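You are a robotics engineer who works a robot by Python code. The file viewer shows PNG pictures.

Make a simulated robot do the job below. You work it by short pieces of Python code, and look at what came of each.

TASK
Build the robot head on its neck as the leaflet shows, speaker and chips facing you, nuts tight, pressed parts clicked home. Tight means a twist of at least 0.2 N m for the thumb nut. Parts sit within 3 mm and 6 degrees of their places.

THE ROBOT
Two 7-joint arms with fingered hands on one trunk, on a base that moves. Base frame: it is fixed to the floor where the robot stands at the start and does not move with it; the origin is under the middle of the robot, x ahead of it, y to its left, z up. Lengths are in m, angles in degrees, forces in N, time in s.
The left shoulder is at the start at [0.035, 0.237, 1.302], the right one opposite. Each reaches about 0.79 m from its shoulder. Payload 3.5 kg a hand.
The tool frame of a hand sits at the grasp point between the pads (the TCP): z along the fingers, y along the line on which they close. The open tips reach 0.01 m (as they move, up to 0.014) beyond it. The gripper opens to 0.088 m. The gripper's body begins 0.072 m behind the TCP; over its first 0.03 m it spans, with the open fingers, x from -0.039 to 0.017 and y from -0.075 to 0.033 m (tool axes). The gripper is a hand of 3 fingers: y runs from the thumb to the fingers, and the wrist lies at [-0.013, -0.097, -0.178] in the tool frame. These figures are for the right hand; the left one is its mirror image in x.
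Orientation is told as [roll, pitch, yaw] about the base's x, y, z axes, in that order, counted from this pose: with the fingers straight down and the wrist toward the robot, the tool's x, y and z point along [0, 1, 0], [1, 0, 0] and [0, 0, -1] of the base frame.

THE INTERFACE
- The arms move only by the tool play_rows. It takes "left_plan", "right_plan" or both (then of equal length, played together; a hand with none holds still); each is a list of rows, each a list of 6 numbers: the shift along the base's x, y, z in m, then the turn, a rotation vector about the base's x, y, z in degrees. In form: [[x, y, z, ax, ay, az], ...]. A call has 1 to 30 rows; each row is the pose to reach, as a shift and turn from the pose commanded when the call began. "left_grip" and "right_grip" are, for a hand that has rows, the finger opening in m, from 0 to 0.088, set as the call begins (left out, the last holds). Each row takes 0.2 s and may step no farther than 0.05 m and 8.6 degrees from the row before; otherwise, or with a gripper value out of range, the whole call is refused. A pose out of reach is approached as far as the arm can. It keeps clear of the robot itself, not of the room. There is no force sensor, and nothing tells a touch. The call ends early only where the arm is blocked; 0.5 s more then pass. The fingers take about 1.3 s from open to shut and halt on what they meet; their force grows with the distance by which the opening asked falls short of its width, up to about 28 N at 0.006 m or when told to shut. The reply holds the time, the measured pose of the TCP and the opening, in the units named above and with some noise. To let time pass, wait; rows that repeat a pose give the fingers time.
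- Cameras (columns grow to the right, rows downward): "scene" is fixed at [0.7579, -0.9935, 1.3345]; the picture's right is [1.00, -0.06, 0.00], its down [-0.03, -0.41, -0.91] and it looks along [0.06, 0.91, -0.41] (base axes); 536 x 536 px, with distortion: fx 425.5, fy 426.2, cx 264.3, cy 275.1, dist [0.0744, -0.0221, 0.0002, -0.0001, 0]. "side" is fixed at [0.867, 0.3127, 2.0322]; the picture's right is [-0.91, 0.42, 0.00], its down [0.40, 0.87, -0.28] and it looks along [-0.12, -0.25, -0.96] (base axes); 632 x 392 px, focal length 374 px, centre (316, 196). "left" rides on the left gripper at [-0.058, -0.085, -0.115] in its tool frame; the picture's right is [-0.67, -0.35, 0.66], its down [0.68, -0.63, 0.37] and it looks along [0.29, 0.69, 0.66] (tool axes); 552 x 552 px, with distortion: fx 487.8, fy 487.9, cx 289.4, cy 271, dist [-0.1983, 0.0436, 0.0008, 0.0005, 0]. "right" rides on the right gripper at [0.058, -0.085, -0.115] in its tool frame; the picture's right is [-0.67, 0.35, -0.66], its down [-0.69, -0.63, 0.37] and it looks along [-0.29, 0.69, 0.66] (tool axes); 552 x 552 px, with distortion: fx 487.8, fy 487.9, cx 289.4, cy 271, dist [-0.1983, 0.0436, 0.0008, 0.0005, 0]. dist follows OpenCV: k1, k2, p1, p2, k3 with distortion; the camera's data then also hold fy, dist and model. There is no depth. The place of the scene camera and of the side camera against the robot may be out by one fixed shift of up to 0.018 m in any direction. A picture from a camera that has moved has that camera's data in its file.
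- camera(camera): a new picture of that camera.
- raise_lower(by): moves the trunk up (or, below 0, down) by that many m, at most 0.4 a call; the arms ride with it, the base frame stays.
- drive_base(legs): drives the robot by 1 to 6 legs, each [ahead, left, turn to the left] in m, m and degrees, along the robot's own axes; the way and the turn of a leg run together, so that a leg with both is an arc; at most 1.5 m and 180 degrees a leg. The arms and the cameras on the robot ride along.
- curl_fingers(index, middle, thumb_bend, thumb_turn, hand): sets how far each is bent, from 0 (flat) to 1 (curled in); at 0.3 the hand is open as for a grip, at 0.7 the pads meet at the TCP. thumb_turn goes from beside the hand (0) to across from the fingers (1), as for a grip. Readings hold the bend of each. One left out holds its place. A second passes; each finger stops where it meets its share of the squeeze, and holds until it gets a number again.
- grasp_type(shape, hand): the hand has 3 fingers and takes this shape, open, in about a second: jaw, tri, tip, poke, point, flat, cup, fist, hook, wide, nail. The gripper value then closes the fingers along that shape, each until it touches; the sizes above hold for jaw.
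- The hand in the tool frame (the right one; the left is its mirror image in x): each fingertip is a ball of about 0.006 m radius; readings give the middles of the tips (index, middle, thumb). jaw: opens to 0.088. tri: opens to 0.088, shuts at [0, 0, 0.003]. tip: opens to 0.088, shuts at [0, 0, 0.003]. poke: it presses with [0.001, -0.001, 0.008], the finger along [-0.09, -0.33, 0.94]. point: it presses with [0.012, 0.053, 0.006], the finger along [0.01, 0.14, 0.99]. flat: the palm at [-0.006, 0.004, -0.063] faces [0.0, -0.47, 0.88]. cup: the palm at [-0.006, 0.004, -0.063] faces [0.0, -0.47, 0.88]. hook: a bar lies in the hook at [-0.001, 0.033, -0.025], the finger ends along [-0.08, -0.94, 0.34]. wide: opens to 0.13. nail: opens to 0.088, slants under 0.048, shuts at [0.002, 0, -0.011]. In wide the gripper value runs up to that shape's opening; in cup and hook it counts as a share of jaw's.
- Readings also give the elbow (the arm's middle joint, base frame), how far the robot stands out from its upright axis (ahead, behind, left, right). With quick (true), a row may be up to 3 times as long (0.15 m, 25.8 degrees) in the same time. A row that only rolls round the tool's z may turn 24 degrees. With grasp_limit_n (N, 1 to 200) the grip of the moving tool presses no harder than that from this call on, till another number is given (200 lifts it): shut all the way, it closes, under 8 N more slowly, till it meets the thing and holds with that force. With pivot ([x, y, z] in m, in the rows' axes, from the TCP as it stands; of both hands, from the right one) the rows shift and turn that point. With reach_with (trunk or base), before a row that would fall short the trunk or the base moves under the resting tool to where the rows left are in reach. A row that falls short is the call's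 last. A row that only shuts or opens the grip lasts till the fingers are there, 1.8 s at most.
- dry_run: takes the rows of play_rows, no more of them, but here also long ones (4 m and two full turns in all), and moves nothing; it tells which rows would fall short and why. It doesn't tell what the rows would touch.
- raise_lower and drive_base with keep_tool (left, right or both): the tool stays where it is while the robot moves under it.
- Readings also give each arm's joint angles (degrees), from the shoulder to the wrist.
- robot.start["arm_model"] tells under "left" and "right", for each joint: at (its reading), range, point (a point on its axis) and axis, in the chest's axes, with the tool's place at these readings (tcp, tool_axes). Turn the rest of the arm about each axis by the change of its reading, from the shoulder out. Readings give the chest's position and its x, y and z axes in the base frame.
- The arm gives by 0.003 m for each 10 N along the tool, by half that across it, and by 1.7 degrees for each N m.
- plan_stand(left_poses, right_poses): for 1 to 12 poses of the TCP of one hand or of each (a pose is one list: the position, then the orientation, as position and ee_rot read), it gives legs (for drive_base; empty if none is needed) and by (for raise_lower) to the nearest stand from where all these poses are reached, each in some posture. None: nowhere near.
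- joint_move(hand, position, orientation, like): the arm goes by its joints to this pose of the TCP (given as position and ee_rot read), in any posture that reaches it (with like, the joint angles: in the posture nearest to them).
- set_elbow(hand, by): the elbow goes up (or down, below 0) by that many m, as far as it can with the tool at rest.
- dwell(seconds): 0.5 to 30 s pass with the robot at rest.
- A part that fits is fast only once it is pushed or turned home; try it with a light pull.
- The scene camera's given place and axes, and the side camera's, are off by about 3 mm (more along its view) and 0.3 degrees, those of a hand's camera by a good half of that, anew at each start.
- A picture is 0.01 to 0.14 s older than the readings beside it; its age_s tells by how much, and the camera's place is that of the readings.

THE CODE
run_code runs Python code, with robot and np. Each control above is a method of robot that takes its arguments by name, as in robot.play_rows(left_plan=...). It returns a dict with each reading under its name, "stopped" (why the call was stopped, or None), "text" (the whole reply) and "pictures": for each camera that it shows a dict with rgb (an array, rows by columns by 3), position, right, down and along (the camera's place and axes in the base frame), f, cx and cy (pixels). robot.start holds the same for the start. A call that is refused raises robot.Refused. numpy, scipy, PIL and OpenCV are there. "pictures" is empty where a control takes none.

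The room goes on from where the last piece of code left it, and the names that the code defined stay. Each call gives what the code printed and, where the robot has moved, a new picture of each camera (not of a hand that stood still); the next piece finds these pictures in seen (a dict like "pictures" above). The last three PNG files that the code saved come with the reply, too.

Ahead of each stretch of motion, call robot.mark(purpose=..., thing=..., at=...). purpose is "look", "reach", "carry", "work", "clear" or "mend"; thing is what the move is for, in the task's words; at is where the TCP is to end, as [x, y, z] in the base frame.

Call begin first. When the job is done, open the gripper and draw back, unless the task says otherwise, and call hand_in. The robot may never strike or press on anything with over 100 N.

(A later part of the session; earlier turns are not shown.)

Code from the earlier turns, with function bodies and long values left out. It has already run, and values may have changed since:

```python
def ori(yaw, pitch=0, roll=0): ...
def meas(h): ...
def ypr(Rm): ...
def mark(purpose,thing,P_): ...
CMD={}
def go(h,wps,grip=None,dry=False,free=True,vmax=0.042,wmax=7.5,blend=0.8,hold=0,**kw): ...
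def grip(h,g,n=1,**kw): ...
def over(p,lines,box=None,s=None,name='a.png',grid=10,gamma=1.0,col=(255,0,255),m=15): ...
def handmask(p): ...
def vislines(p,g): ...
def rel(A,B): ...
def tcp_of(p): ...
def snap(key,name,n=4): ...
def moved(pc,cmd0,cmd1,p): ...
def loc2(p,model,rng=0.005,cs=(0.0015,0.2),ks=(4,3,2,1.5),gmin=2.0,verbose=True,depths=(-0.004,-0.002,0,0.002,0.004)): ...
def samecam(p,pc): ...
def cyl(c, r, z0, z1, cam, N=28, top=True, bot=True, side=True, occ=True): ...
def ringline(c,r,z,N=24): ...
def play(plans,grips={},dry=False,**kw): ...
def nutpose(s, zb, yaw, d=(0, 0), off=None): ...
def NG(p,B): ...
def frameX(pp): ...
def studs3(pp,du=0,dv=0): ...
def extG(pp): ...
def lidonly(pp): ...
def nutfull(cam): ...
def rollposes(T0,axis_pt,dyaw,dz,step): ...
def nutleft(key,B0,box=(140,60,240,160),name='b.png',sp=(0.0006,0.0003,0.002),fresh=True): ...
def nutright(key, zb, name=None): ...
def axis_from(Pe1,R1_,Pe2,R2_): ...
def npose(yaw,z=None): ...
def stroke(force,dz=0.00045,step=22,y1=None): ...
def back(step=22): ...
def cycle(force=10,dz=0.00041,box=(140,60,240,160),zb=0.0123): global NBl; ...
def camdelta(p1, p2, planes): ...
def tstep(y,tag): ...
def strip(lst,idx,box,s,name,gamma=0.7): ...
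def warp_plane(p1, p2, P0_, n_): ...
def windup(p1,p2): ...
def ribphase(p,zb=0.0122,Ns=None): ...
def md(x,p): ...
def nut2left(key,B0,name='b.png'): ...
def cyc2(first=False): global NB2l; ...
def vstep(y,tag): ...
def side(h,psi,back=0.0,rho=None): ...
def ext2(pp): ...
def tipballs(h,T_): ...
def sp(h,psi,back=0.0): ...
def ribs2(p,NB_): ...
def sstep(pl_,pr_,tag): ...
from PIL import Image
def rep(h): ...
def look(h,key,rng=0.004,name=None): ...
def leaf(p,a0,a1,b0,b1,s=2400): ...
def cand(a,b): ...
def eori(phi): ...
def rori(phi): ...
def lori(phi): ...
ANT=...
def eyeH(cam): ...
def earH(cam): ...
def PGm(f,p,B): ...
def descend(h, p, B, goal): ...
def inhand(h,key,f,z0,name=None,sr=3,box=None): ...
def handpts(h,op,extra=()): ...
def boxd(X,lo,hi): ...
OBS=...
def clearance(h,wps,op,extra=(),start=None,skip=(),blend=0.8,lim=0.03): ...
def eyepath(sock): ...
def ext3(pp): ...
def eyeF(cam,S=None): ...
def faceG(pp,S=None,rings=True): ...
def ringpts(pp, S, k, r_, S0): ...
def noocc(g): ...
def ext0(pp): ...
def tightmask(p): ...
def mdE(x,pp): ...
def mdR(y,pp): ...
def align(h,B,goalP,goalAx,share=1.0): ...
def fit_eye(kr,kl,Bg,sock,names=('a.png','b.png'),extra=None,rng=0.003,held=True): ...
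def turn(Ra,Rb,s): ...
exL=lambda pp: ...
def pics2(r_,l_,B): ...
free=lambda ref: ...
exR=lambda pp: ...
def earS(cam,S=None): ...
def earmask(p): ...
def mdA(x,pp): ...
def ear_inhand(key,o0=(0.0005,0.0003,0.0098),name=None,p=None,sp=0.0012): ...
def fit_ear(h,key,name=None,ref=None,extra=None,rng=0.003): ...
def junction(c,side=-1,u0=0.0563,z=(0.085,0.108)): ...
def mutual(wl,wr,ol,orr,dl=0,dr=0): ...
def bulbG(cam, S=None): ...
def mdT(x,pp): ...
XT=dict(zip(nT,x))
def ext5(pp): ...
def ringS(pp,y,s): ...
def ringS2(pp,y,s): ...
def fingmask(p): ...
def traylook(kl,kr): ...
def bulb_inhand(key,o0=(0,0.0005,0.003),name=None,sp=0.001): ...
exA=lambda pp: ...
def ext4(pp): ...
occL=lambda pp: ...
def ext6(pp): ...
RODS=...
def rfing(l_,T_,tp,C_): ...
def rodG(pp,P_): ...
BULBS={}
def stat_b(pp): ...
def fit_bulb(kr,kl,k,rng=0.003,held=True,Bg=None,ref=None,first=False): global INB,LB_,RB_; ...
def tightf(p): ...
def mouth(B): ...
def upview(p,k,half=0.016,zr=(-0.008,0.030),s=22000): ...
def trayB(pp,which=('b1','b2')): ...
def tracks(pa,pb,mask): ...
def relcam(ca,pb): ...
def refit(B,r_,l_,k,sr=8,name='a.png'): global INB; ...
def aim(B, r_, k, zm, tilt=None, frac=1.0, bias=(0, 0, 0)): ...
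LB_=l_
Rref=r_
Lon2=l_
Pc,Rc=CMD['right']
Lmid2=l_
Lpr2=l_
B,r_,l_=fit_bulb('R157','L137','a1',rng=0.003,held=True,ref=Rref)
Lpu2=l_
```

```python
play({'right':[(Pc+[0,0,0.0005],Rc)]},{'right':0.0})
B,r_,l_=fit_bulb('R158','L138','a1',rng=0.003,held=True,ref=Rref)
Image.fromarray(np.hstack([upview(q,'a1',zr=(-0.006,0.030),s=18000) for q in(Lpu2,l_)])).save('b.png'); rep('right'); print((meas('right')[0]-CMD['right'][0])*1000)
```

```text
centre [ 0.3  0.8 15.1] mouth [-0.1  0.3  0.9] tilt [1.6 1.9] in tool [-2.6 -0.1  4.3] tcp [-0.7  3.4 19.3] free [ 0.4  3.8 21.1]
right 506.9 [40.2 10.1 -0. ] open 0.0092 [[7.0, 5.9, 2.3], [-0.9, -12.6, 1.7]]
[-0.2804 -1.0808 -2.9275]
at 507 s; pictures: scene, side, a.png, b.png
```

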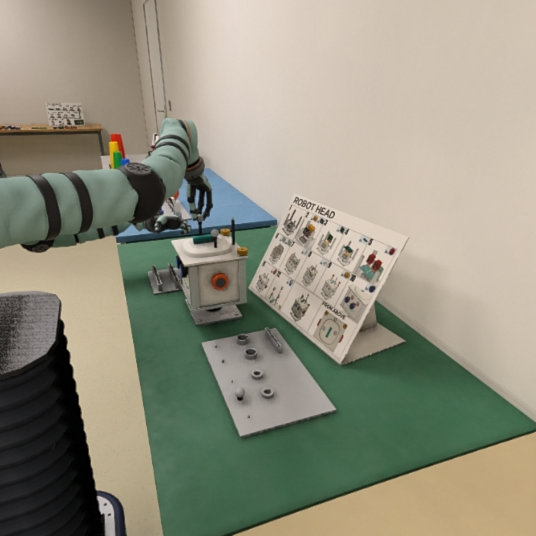

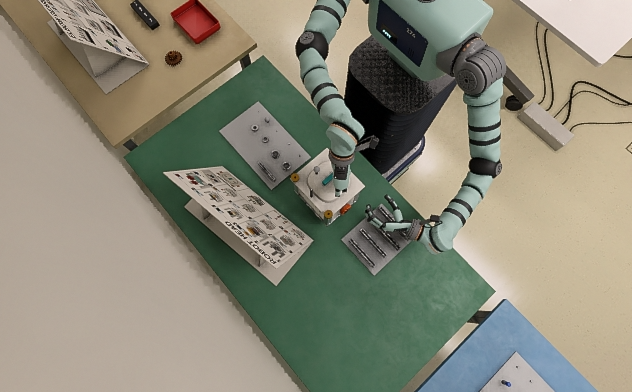

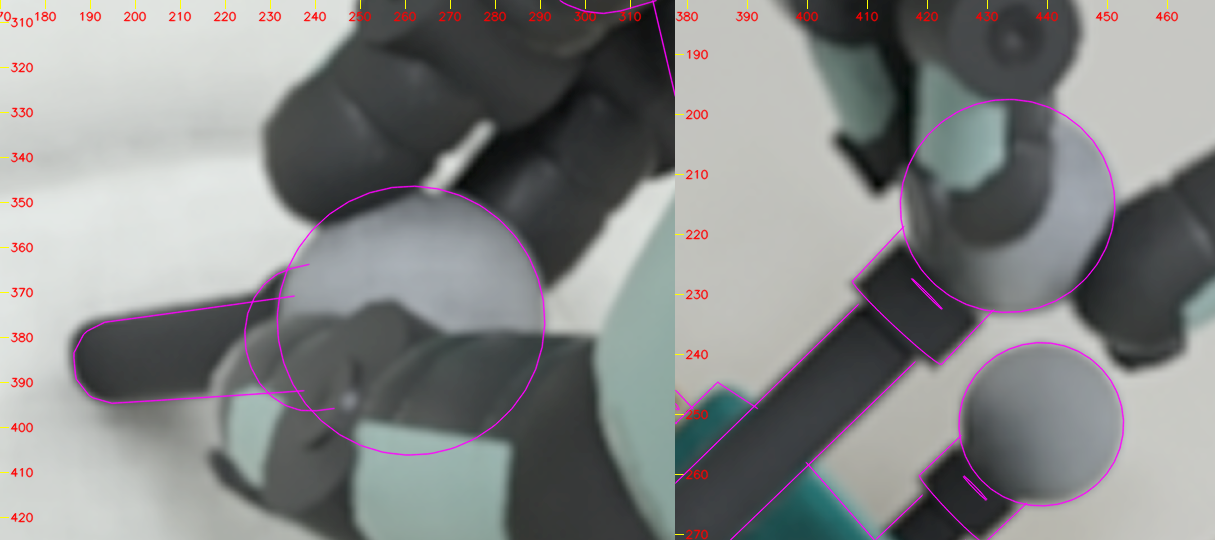

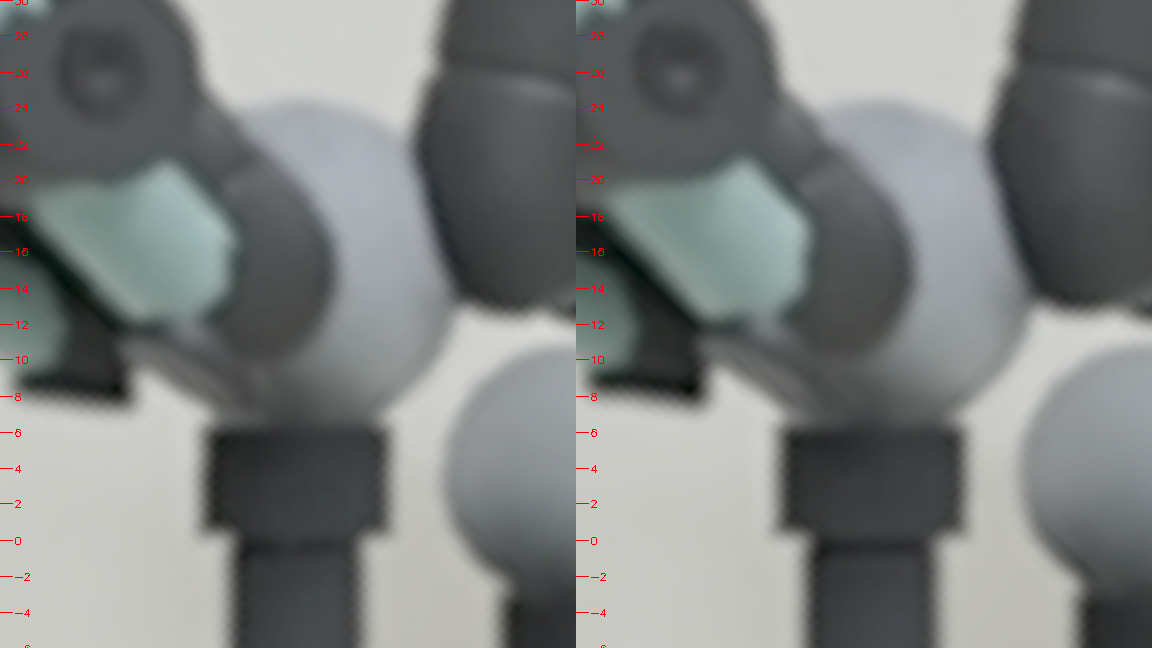

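```python
BULBS['a1']=(RODS['a1']+np.array([0.0001,0.0002,0.0149]),np.eye(3))
OBS['bulb_a1']=(RODS['a1']+np.array([-0.0095,-0.0095,0.005]),RODS['a1']+np.array([0.0095,0.0095,0.025]))
OBS['bulbs']=(np.array([0.609,-0.56,0.785]),np.array([0.629,-0.539,0.809]))
Bb=(np.array([XT['b2u'],XT['b2v'],XT['z']+XT['cz']]),np.eye(3))
Pb=Bb[0]+np.array([-0.0012,0.0005,0])
Pn=Pc-[0,0,0.0012]
W=[(Pn+[0,0,0.028],Rc,0.014),(np.array([0.635,-0.25,1.058]),ori(38,3)),(np.array([0.628,-0.36,1.02]),ori(35)),(np.array([Pb[0],Pb[1]+0.02,0.90]),ori(31)),(Pb+[0,0,0.026],ori(30),0.025)]
clearance('right',W,0.03,start=(Pn,Rc))
r=go('right',W,grip=0.03,free=False,dry=True); assert 'every row' in r['text']
mark('clear','second bulb',Pn)
play({'right':[(Pn,Rc)]*3},{'right':0.03},grasp_limit_n=7); rep('right')
mark('reach','third bulb',W[-1][0])
go('right',W,free=False)
def trayC(pp):
    g=trayB(pp,('b2',)); cam_=pp['position']; z=XT['z']
    e=np.array([XT['eu'],XT['ev']])
    return g+cyl(e,XT['hr'],z,z+XT['hh'],cam_)+ringline(e,XT['hi'],z+XT['hh'],20)
p=snap('R159','right',8); p['hm']=earmask(p)|fingmask(p)
c=loc2(p,trayC,0.005)
print('ball in tool',(rel(tcp_of(c),Bb)[0]*1000).round(1))
over(c,vislines(c,trayC(c)),name='a.png',gamma=0.7,box=(100,180,420,532),s=3);
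pl=snap('L139','left',8); l_=samecam(pl,LB_); l_['hm']=handmask(l_); l_=loc2(l_,stat_b,0.003); LB_=l_
Image.fromarray(np.hstack([upview(l_,k,half=0.012,zr=(-0.006,0.028),s=18000) for k in('a2','a1','tall')])).save('b.png')
```

```text
right clearance {'a1': (0.013, 1, 0.0), 'bulb_a1': (0.001, 2, 0.0), 'bulb_a2': (0.025, 0, 0.32), 'bulbs': (0.01, 2, 1.0)}
every row is in reach
right fingertips at the last pose, as now bent (base frame): [[0.748, -0.342, 0.822], [0.762, -0.348, 0.822], [0.741, -0.36, 0.823]]
right 508.0 [40.2 10.   0.1] open 0.0277 [[9.2, 20.9, 2.5], [0.1, -22.6, 2.9]]
right 17 rows; at [ 0.6194 -0.5502  0.8245] ypr [30.1  0.   0.2] err mm [ 1.1 -1.3 -0.9] open 0.0296 t 512.4
right cam shift [-0.7 -0.1 -1.9] in tool [ 0.3 -0.6  1.9] rot [ 0.24  0.22 -0.05] score 0.75
ball in tool [-0.2 -0.5 24.3]
left cam shift [ 0.2 -1.2  0.4] in tool [-0.4  0.5  1.2] rot [-0.07 -0.02  0.05] score 0.88
at 512 s; pictures: scene, right, side, a.png, b.png
```

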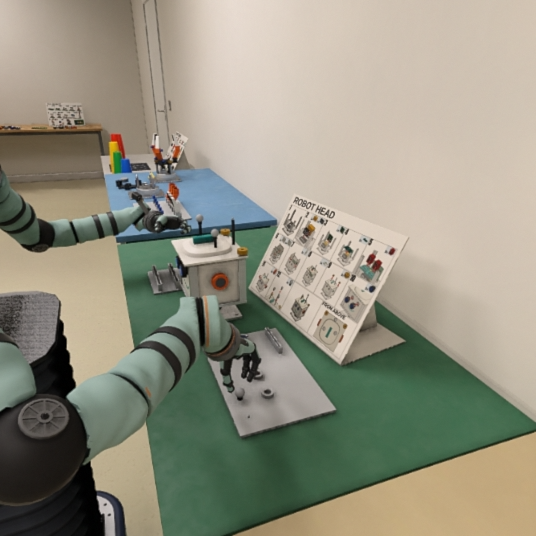

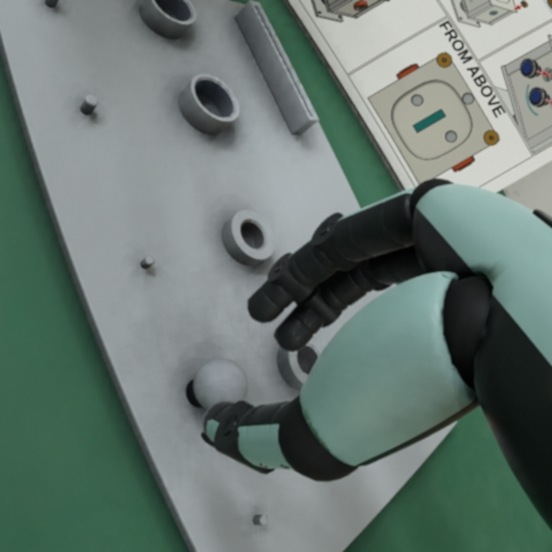

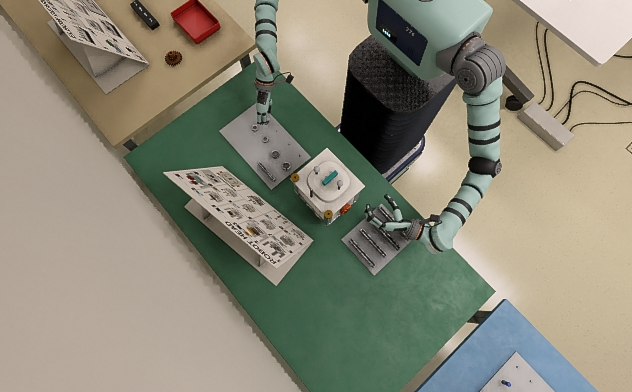

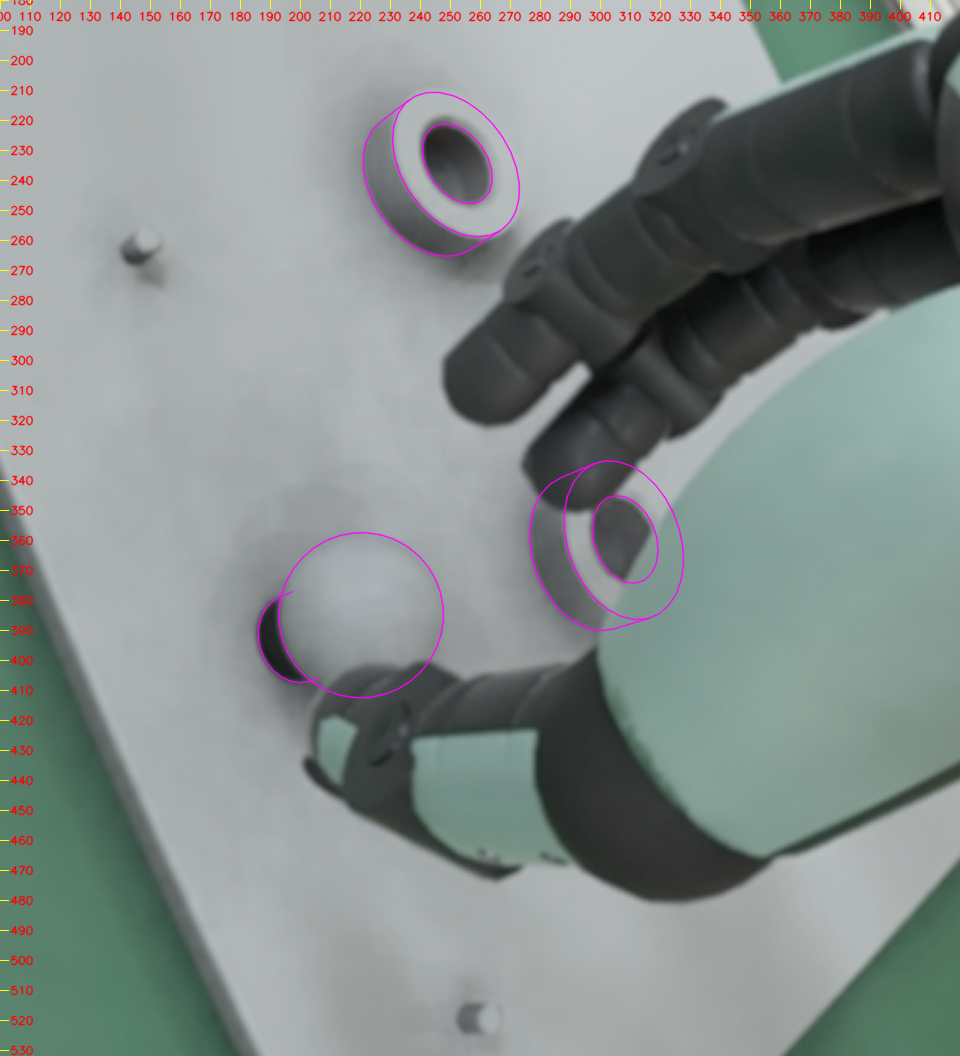

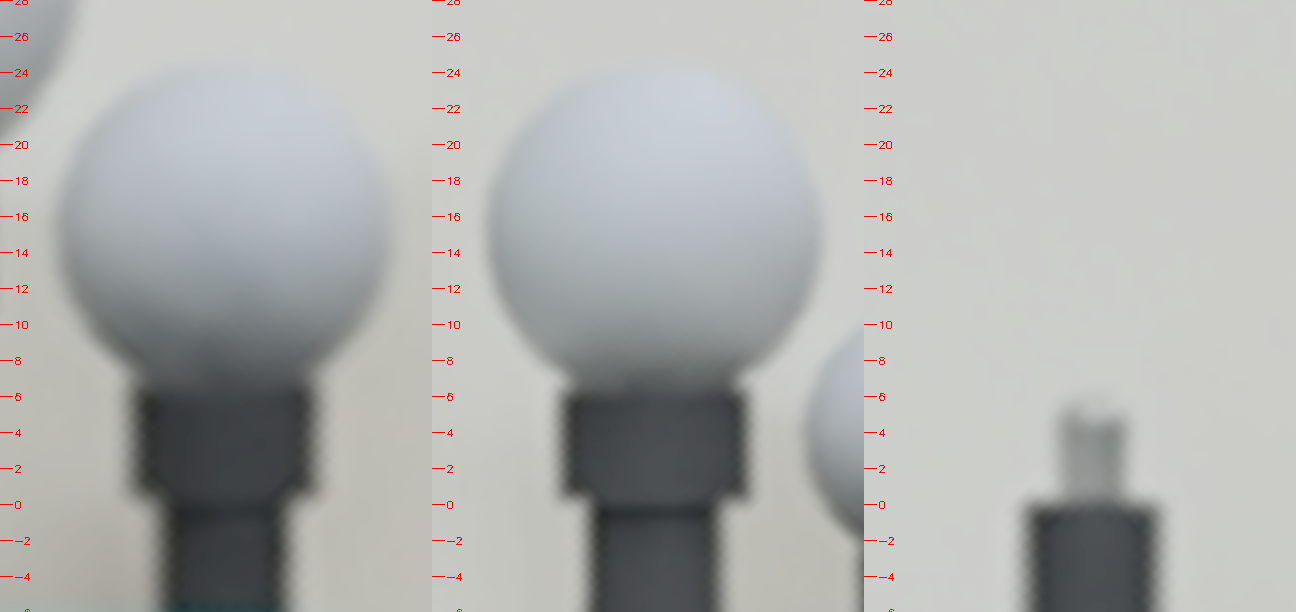

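```python
c['cmd']=CMD['right']; cH=c
P1=descend('right',c,Bb,(-0.0008,-0.0002,0.0046)); print(P1)
mark('reach','third bulb',P1)
go('right',[(P1,ori(30),0.010)],free=False,grip=0.027)
p=snap('R160','right',8); p['hm']=earmask(p)|fingmask(p)
c=loc2(moved(cH,cH['cmd'],CMD['right'],p),trayC,0.004)
print('ball in tool',(rel(tcp_of(c),Bb)[0]*1000).round(1))
over(c,vislines(c,trayC(c)),name='a.png',gamma=0.7,box=(130,180,420,502),s=3);
print((p['tcp'][0]-cH['tcp'][0])*1000,(tcp_of(c)[0]-tcp_of(cH)[0])*1000)
```

```text
[ 0.6177 -0.5484  0.8057]
right 4 rows; at [ 0.6186 -0.549   0.8057] ypr [30.1  0.   0.2] err mm [ 0.8 -0.6  0. ] open 0.028 t 513.4
right cam shift [-0.3  0.8  0.6] in tool [ 0.8  0.1 -0.6] rot [-0.09 -0.   -0.13] score 0.78
ball in tool [-1.4 -0.2  5.2]
[ -0.7991   1.1754 -18.8   ] [ -0.8456   0.9628 -19.1555]
at 513 s; pictures: scene, right, side, a.png
```

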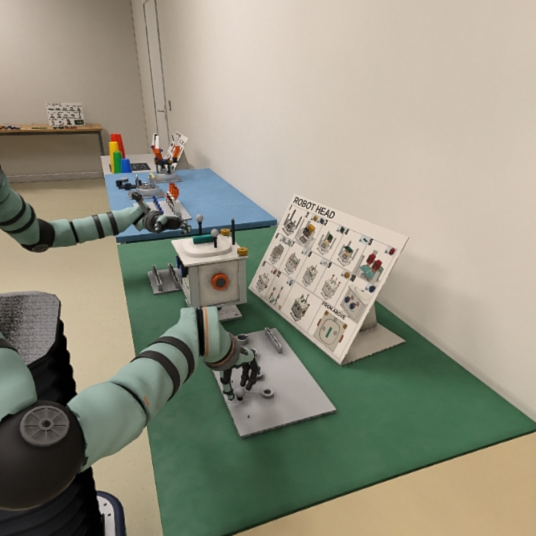

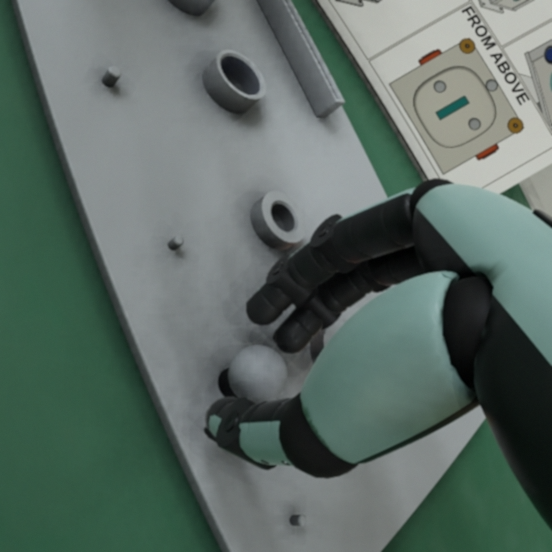

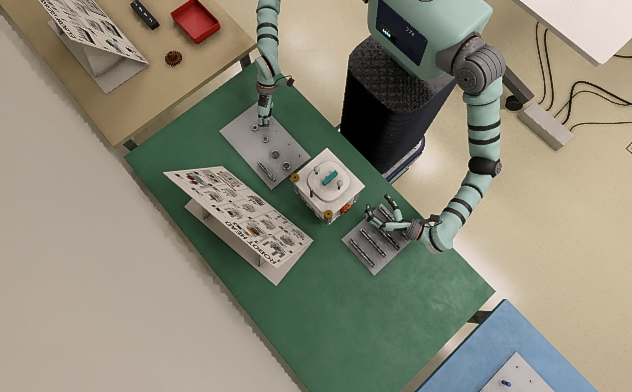

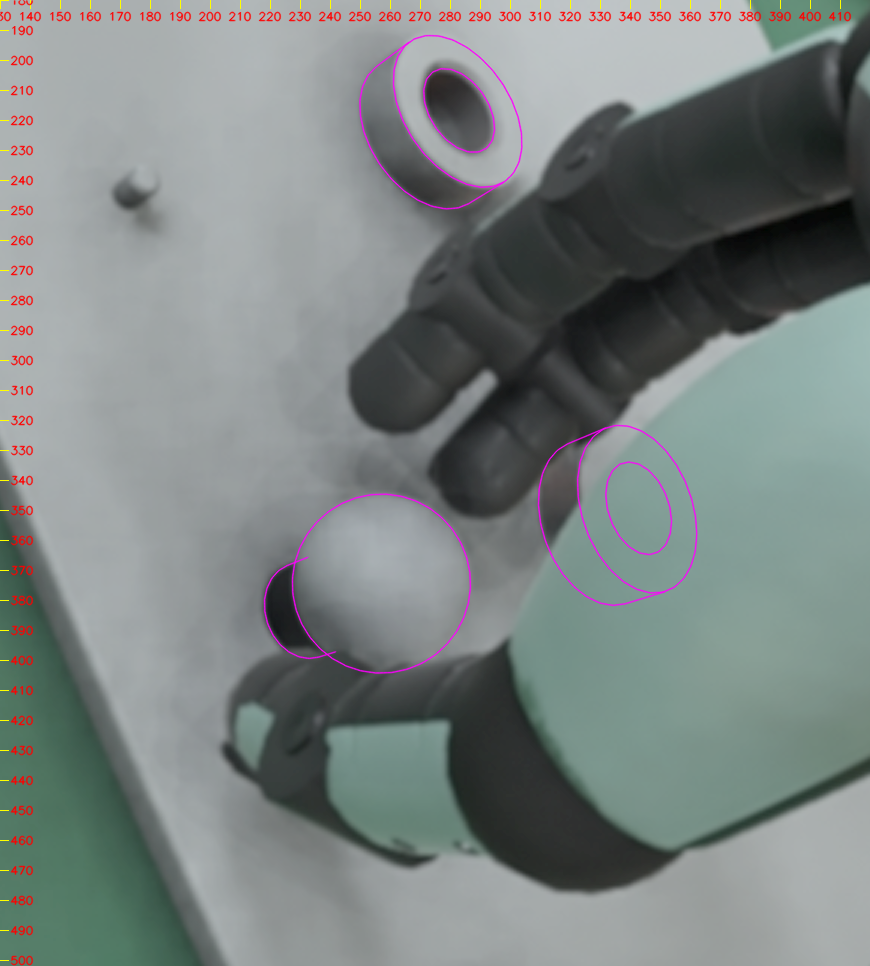

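```python
c['cmd']=CMD['right']; cH=c
P1=descend('right',c,Bb,(-0.0004,0.0003,0.0040)); print((P1-CMD['right'][0])*1000)
mark('reach','third bulb',P1)
play({'right':[(P1,ori(30))]*2},{'right':0.0},grasp_limit_n=7)
grip('right',0.0,grasp_limit_n=7)
p=snap('R161','right',8); p['hm']=earmask(p)|tightf(p)
c=loc2(moved(cH,cH['cmd'],CMD['right'],p),trayC,0.004)
o=rel(tcp_of(c),Bb)[0]; print('ball in tool',(o*1000).round(1))
o2=bulb_inhand('R161',o)
over(c,vislines(c,trayC(c)),name='a.png',gamma=0.7,box=(130,180,420,502),s=3);
```

```text
[ 0.108  -1.0819 -1.1613]
right open 0.0126 at [ 0.6179 -0.5492  0.8052] ypr [30.1  0.   0.2] tips [[0.0069, 0.0084, 0.0029], [-0.0069, 0.0133, 0.0025], [0.0004, -0.0151, 0.0022]] t 515.0
right cam shift [ 2.   1.9 -0.8] in tool [0.7 2.7 0.8] rot [-0.19  0.12  0.1 ] score 0.8
ball in tool [-0.6 -2.1  3.3]
R161 bulb in tool [-0.7 -2.   3.5] tilt [-1.1 -1.8]
at 515 s; pictures: scene, right, side, a.png
```

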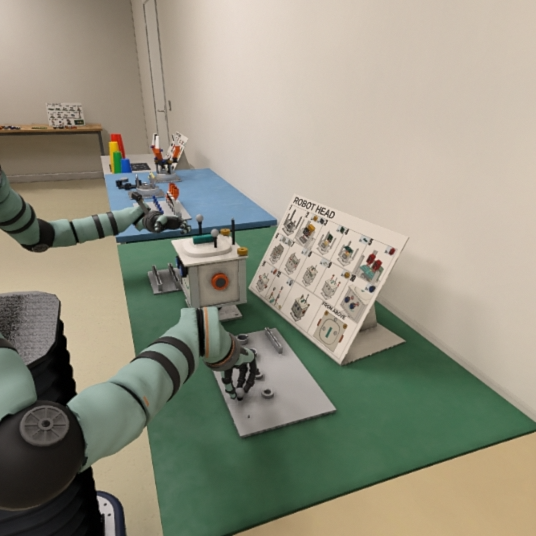

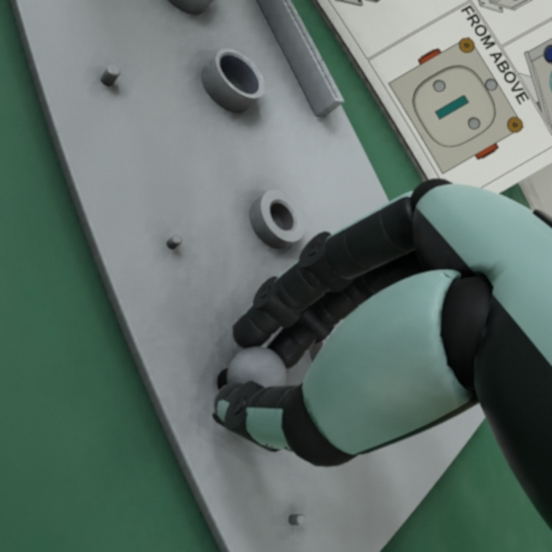

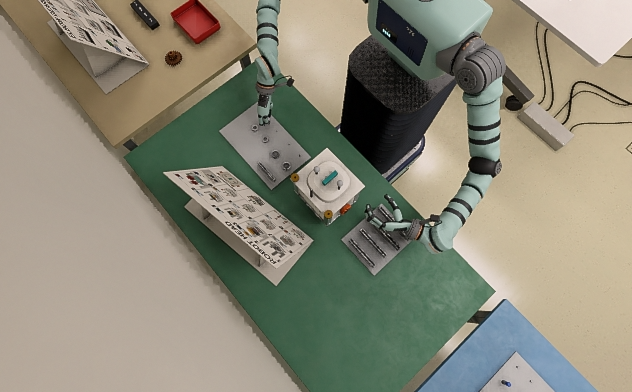

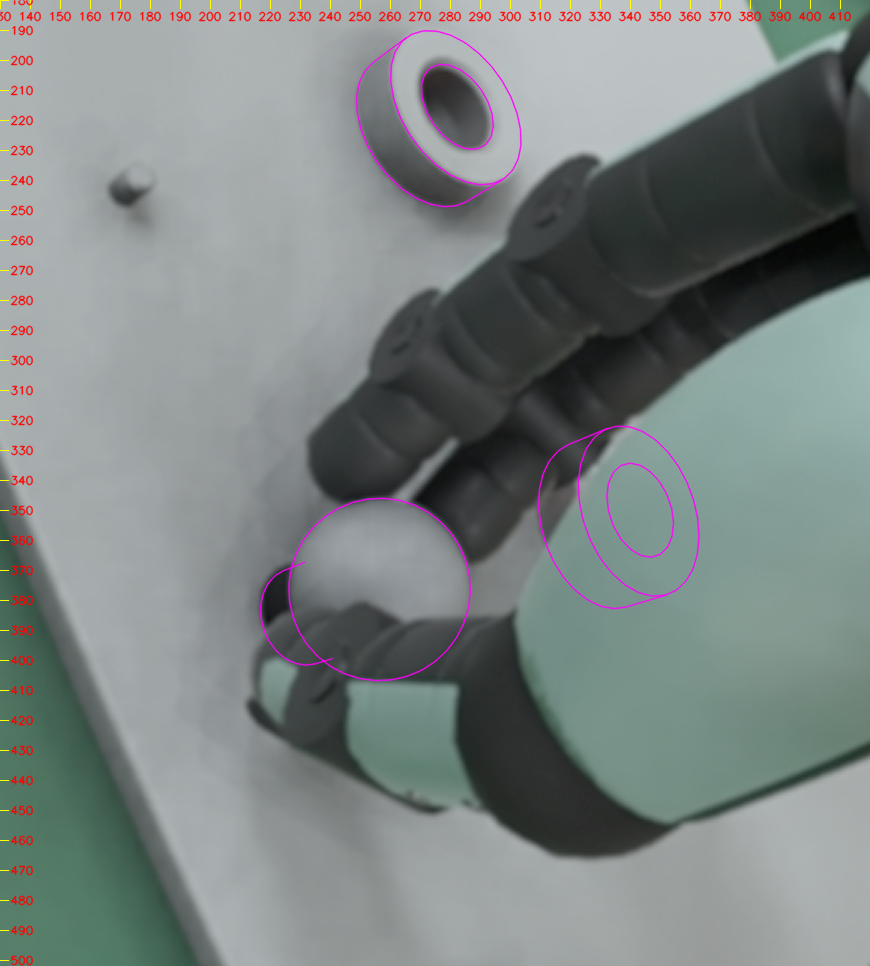

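```python
Pc=CMD['right'][0].copy()
def pathT(Pc,yaw,pit):
    Ph=ANT['tall']+np.array([0,0,0.029])-ori(yaw,pit)@np.array([-0.0025,-0.0008,0.005])*[1,1,0]
    return [(np.array([0.63,-0.49,0.96]),ori(32)),(np.array([0.675,-0.34,1.07]),ori(0.5*(30+yaw),pit/2)),(np.array([0.708,-0.23,1.074]),ori(yaw,pit)),(Ph+[0,0,0.006],ori(yaw,pit),0.03),(Ph,ori(yaw,pit),0.01)]
for yaw,pit in((40,0),(40,10),(45,12)):
    W=[(Pc+[0,0,0.03],ori(30))]+pathT(Pc,yaw,pit); W+=[(W[-1][0]-[0,0,0.02],W[-1][1])]
    r=go('right',W,free=False,dry=True)
```

```text
every row is in reach
right fingertips at the last pose, as now bent (base frame): [[0.741, 0.035, 1.033], [0.754, 0.03, 1.033], [0.733, 0.011, 1.033]]
every row is in reach
right fingertips at the last pose, as now bent (base frame): [[0.741, 0.035, 1.031], [0.755, 0.031, 1.03], [0.734, 0.011, 1.035]]
right hand would fall short: row 15, 16, 17 (row 15: the arm would meet the robot's body; short by 0.017 m and 0.0 degrees; the last pose is in reach with the trunk moved by -0.05 m; with reach_with the robot looks for a place from which the rows are in reach)
right fingertips at the last pose, as now bent (base frame): [[0.74, 0.035, 1.031], [0.754, 0.032, 1.03], [0.734, 0.011, 1.036]]
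at 515 s; pictures: scene, side
```

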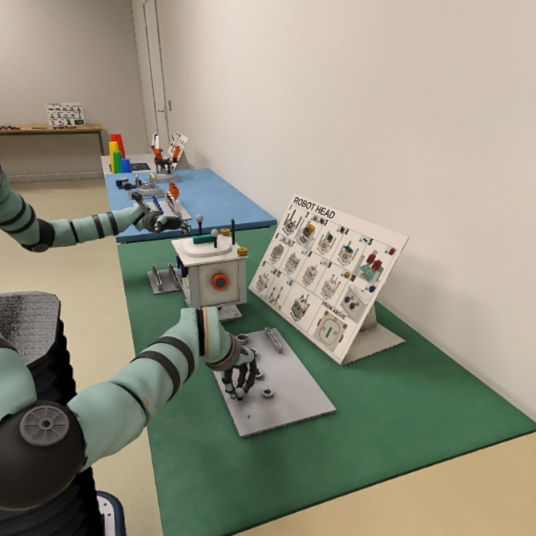

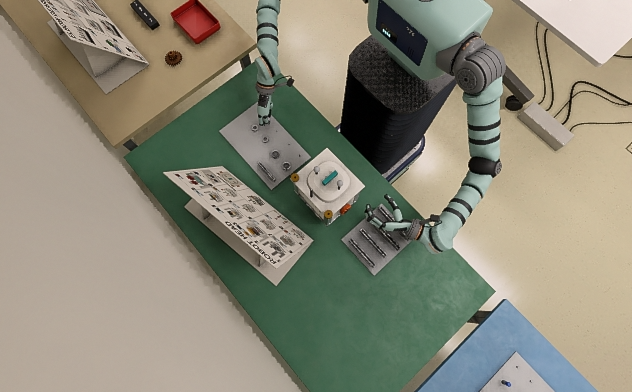

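```python
mark('carry','third bulb',ANT['tall']+[0,0,0.029])
go('right',[(Pc+[0,0,0.008],ori(30),0.003),(Pc+[0,0,0.03],ori(30),0.011)],free=False,grip=0.0,grasp_limit_n=8)
p=snap('R162','right',6); print((p['tips']*1000).round(1).tolist())
o2=bulb_inhand('R162',(-0.0015,-0.0005,0.004),name='c.png')
assert 0.009<p['open']<0.016 and np.linalg.norm(o2[0]-[-0.002,-0.0005,0.004])<0.003
INB=o2
W=pathT(Pc,38,5)
clearance('right',W,0.012,extra=[(0,0,0.004,0.0095),(0,0,0.015,0.0055)])
r=go('right',W,free=False,dry=True); assert 'every row' in r['text']
go('right',W,free=False)
B,r_,l_=fit_bulb('R163','L140','tall',rng=0.008,held=True,first=True)
B,r_,l_=refit(B,r_,l_,'tall')
Image.fromarray(upview(l_,'tall',zr=(-0.006,0.042),s=18000)).save('b.png'); rep('right')
```

```text
right 7 rows; at [ 0.6188 -0.5513  0.8345] ypr [30.1  0.   0.2] err mm [ 1.  -1.8 -0. ] open 0.0123 t 516.8
[[6.5, 7.6, 2.4], [-8.7, 12.1, 3.0], [-0.5, -14.6, 2.4]]
R162 bulb in tool [-1.4 -1.5  4.5] tilt [-2.2 -1.9]
right clearance {'table': (0.029, 15, 0.0), 'bulbs': (0.005, 15, 0.0), 'tall': (0.009, 15, 1.0)}
every row is in reach
right fingertips at the last pose, as now bent (base frame): [[0.741, 0.034, 1.052], [0.755, 0.029, 1.052], [0.734, 0.012, 1.055]]
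right 15 rows; at [ 0.7201 -0.1866  1.0554] ypr [37.9  5.2 -0.2] err mm [ 2.6  0.6 -0.3] open 0.009 t 520.8
centre [ 0.3 -1.  28.2] mouth [ 0.7 -1.4 14. ] tilt [-1.6  1.5] in tool [-1.6 -1.6  5.6] tcp [ 1.   1.6 33.6] free 
centre [ 2.2 -0.8 25.5] mouth [ 0.8 -1.8 11.4] tilt [5.4 4.1] in tool [-2.6  0.2  8.1]
right 520.8 [37.9  5.2 -0.2] open 0.009 [[6.9, 6.8, 2.4], [-1.2, -11.5, 1.3]]
at 521 s; pictures: scene, right, side, c.png, a.png, b.png
```

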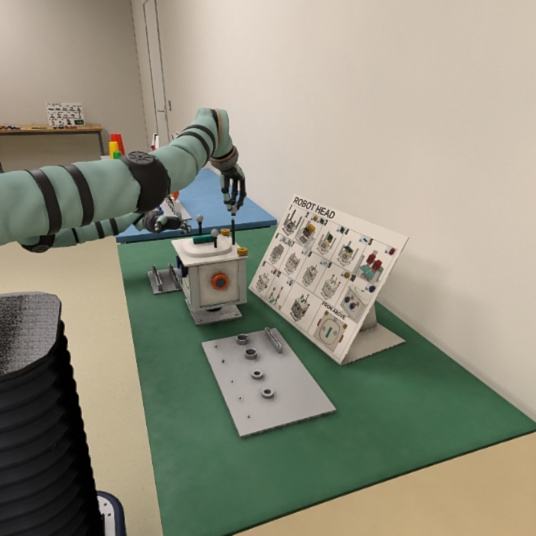

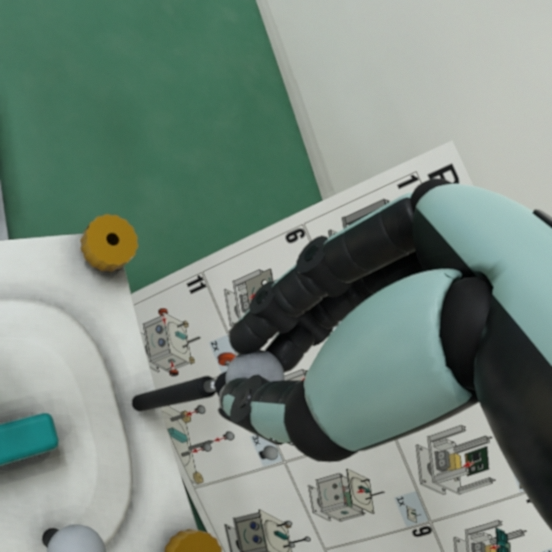

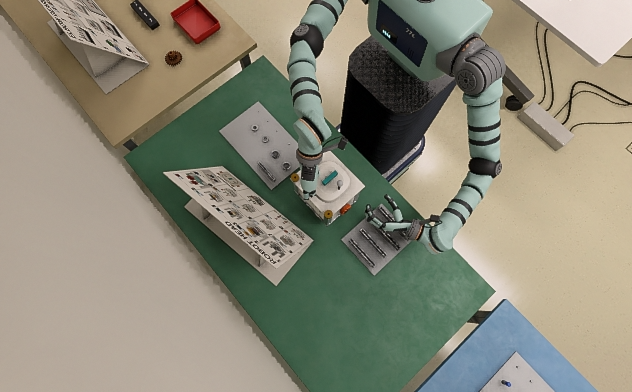

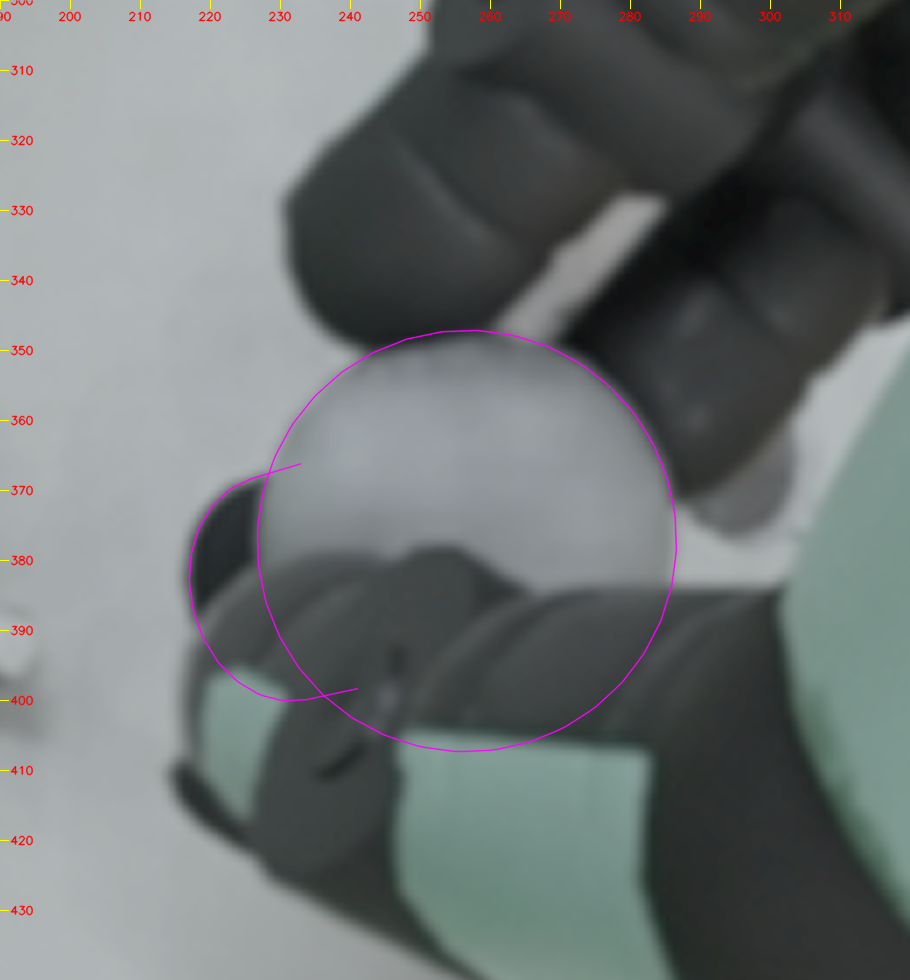

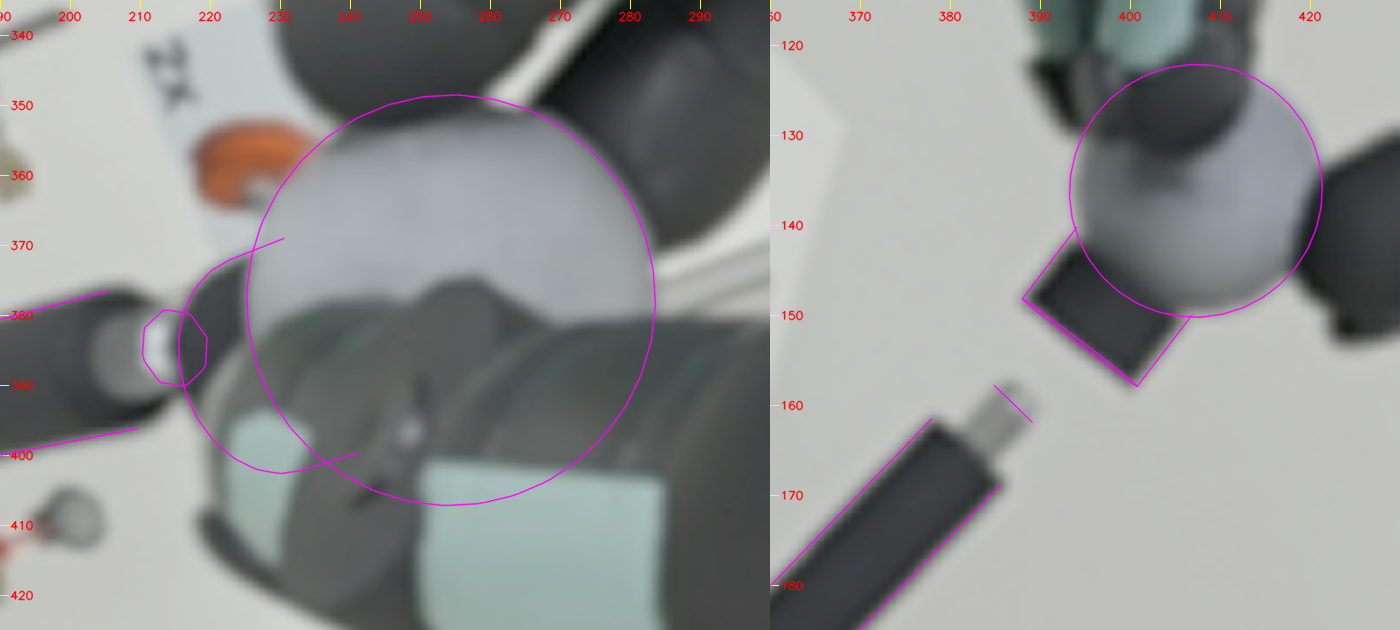

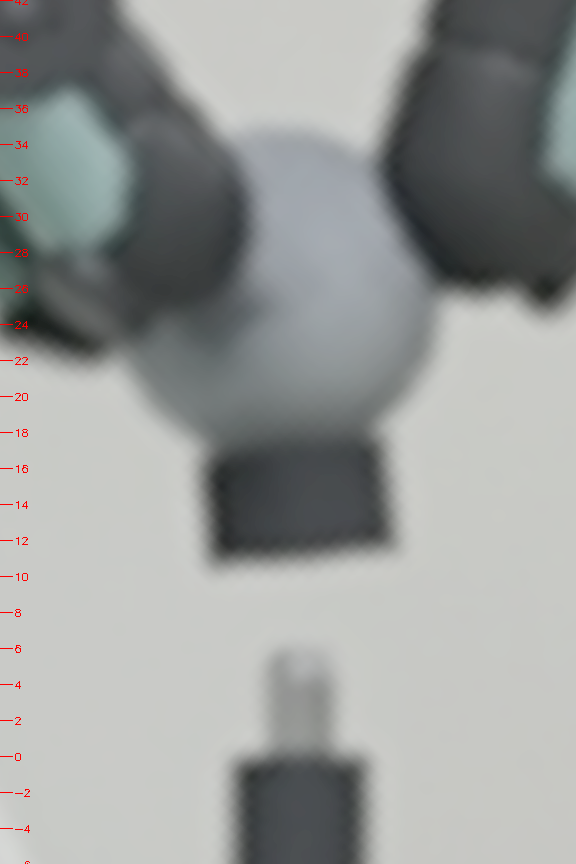

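```python
RB_=r_; LB_=l_; RB_['cmd']=CMD['right']; Lh3=l_; Bh3=B
B,r_,l_=fit_bulb('R164','L141','tall',rng=0.002,held=True)
B,r_,l_=refit(B,r_,l_,'tall')
Image.fromarray(np.hstack([upview(q,'tall',zr=(-0.006,0.042),s=18000) for q in(Lh3,l_)])).save('b.png'); rep('right')
```

```text
centre [ 2.2 -0.8 25.4] mouth [ 0.8 -1.8 11.4] tilt [5.7 4.1] in tool [-2.6  0.2  8.1] tcp [ 0.9  1.6 33.5] free 
centre [ 2.2 -0.8 25.4] mouth [ 0.8 -1.8 11.3] tilt [5.6 4.1] in tool [-2.6  0.2  8.1]
right 520.8 [37.9  5.2 -0.2] open 0.009 [[6.9, 6.8, 2.4], [-1.2, -11.5, 1.3]]
at 521 s; pictures: a.png, b.png
```

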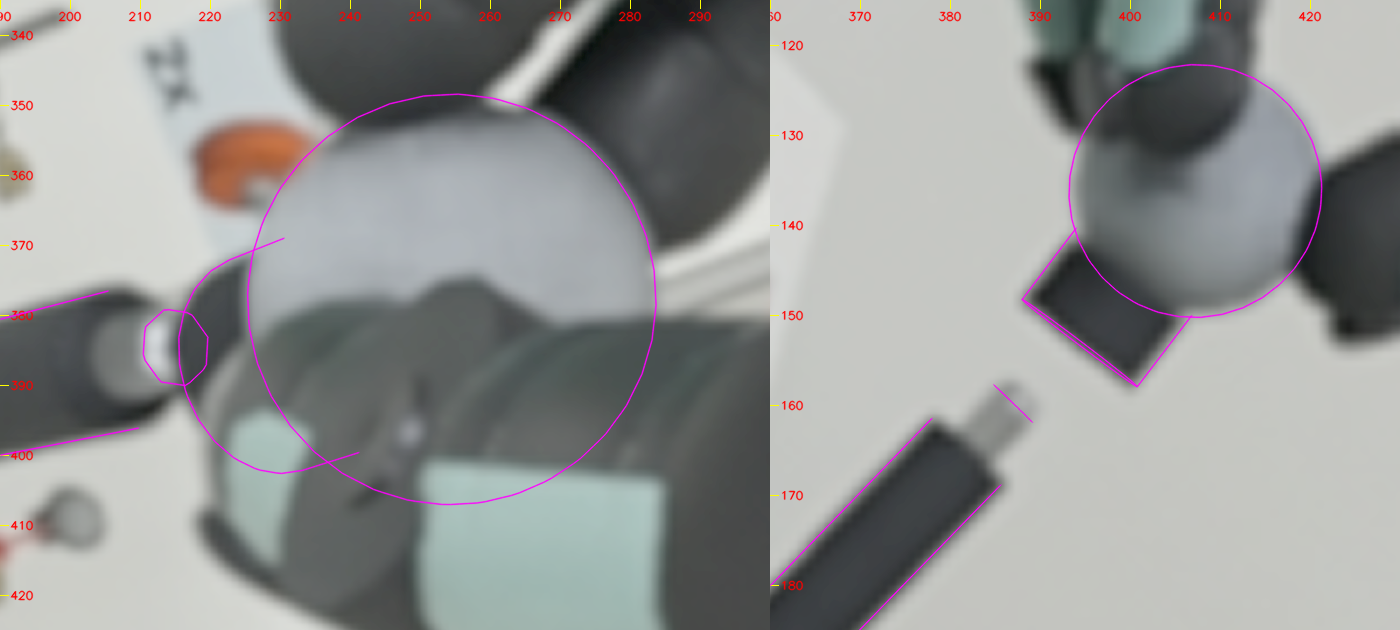

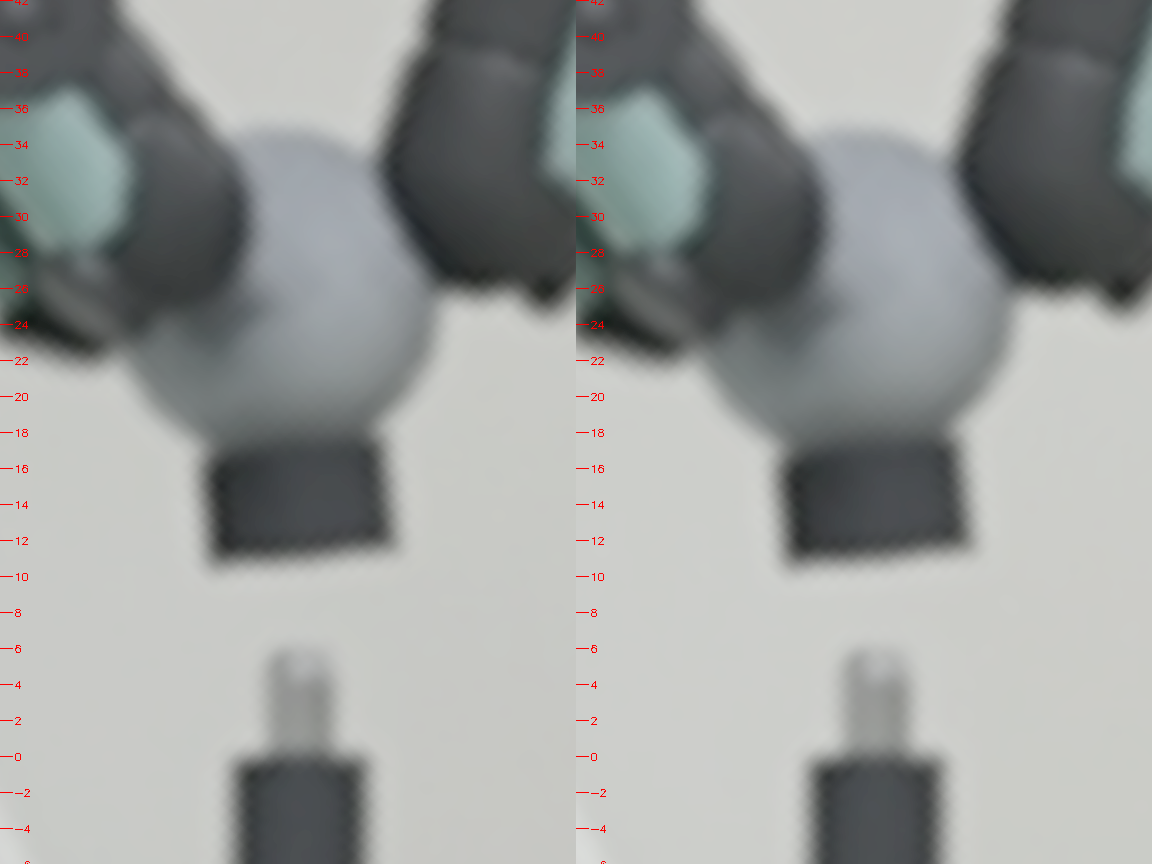

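```python
RB_=r_; LB_=l_; RB_['cmd']=CMD['right']; Rref=r_
bias=(0.0003,0.0001,0)
rows=[aim(B,r_,'tall',0.0098,frac=0.6,bias=bias),aim(B,r_,'tall',0.0080,frac=1.0,bias=bias),aim(B,r_,'tall',0.0056,frac=1.0,bias=bias),aim(B,r_,'tall',0.0032,frac=1.0,bias=bias)]
for P_,R_ in rows: print(((P_-CMD['right'][0])*1000).round(1),ypr(R_).round(1))
r=play({'right':rows+[(rows[-1][0]-[0,0,0.008],rows[-1][1])]},dry=True); assert 'every row' in r['text']
mark('carry','third bulb',rows[-1][0])
play({'right':rows})
B,r_,l_=fit_bulb('R165','L142','tall',rng=0.003,held=True,ref=Rref)
B,r_,l_=refit(B,r_,l_,'tall')
Image.fromarray(upview(l_,'tall',zr=(-0.006,0.036),s=18000)).save('b.png'); rep('right'); print((meas('right')[0]-CMD['right'][0])*1000)
```

```text
[-1.8  1.  -1.4] [38.   0.8 -0.1]
[-2.7  0.3 -3.2] [38.  -2.  -0.2]
[-2.7  0.3 -5.6] [38.  -2.  -0.2]
[-2.7  0.3 -8. ] [38.  -2.  -0.2]
every row is in reach
right fingertips at the last pose, as now bent (base frame): [[0.738, 0.033, 1.037], [0.751, 0.028, 1.037], [0.733, 0.013, 1.037]]
centre [-0.6  0.1 16.7] mouth [-0.5  0.   2.5] tilt [-0.5  0.5] in tool [-2.5  0.1  8. ] tcp [-2.5  2.1 24.7] free [-1.8  2.  25.4]
centre [-0.6  0.1 16.7] mouth [-0.4  0.1  2.5] tilt [-0.8  0.3] in tool [-2.5  0.1  8. ]
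right 521.9 [37.8 -1.7 -0.3] open 0.0089 [[6.9, 6.8, 2.4], [0.1, -12.3, 2.1]]
[ 0.667  -0.4652 -2.343 ]
at 522 s; pictures: scene, right, side, a.png, b.png
```

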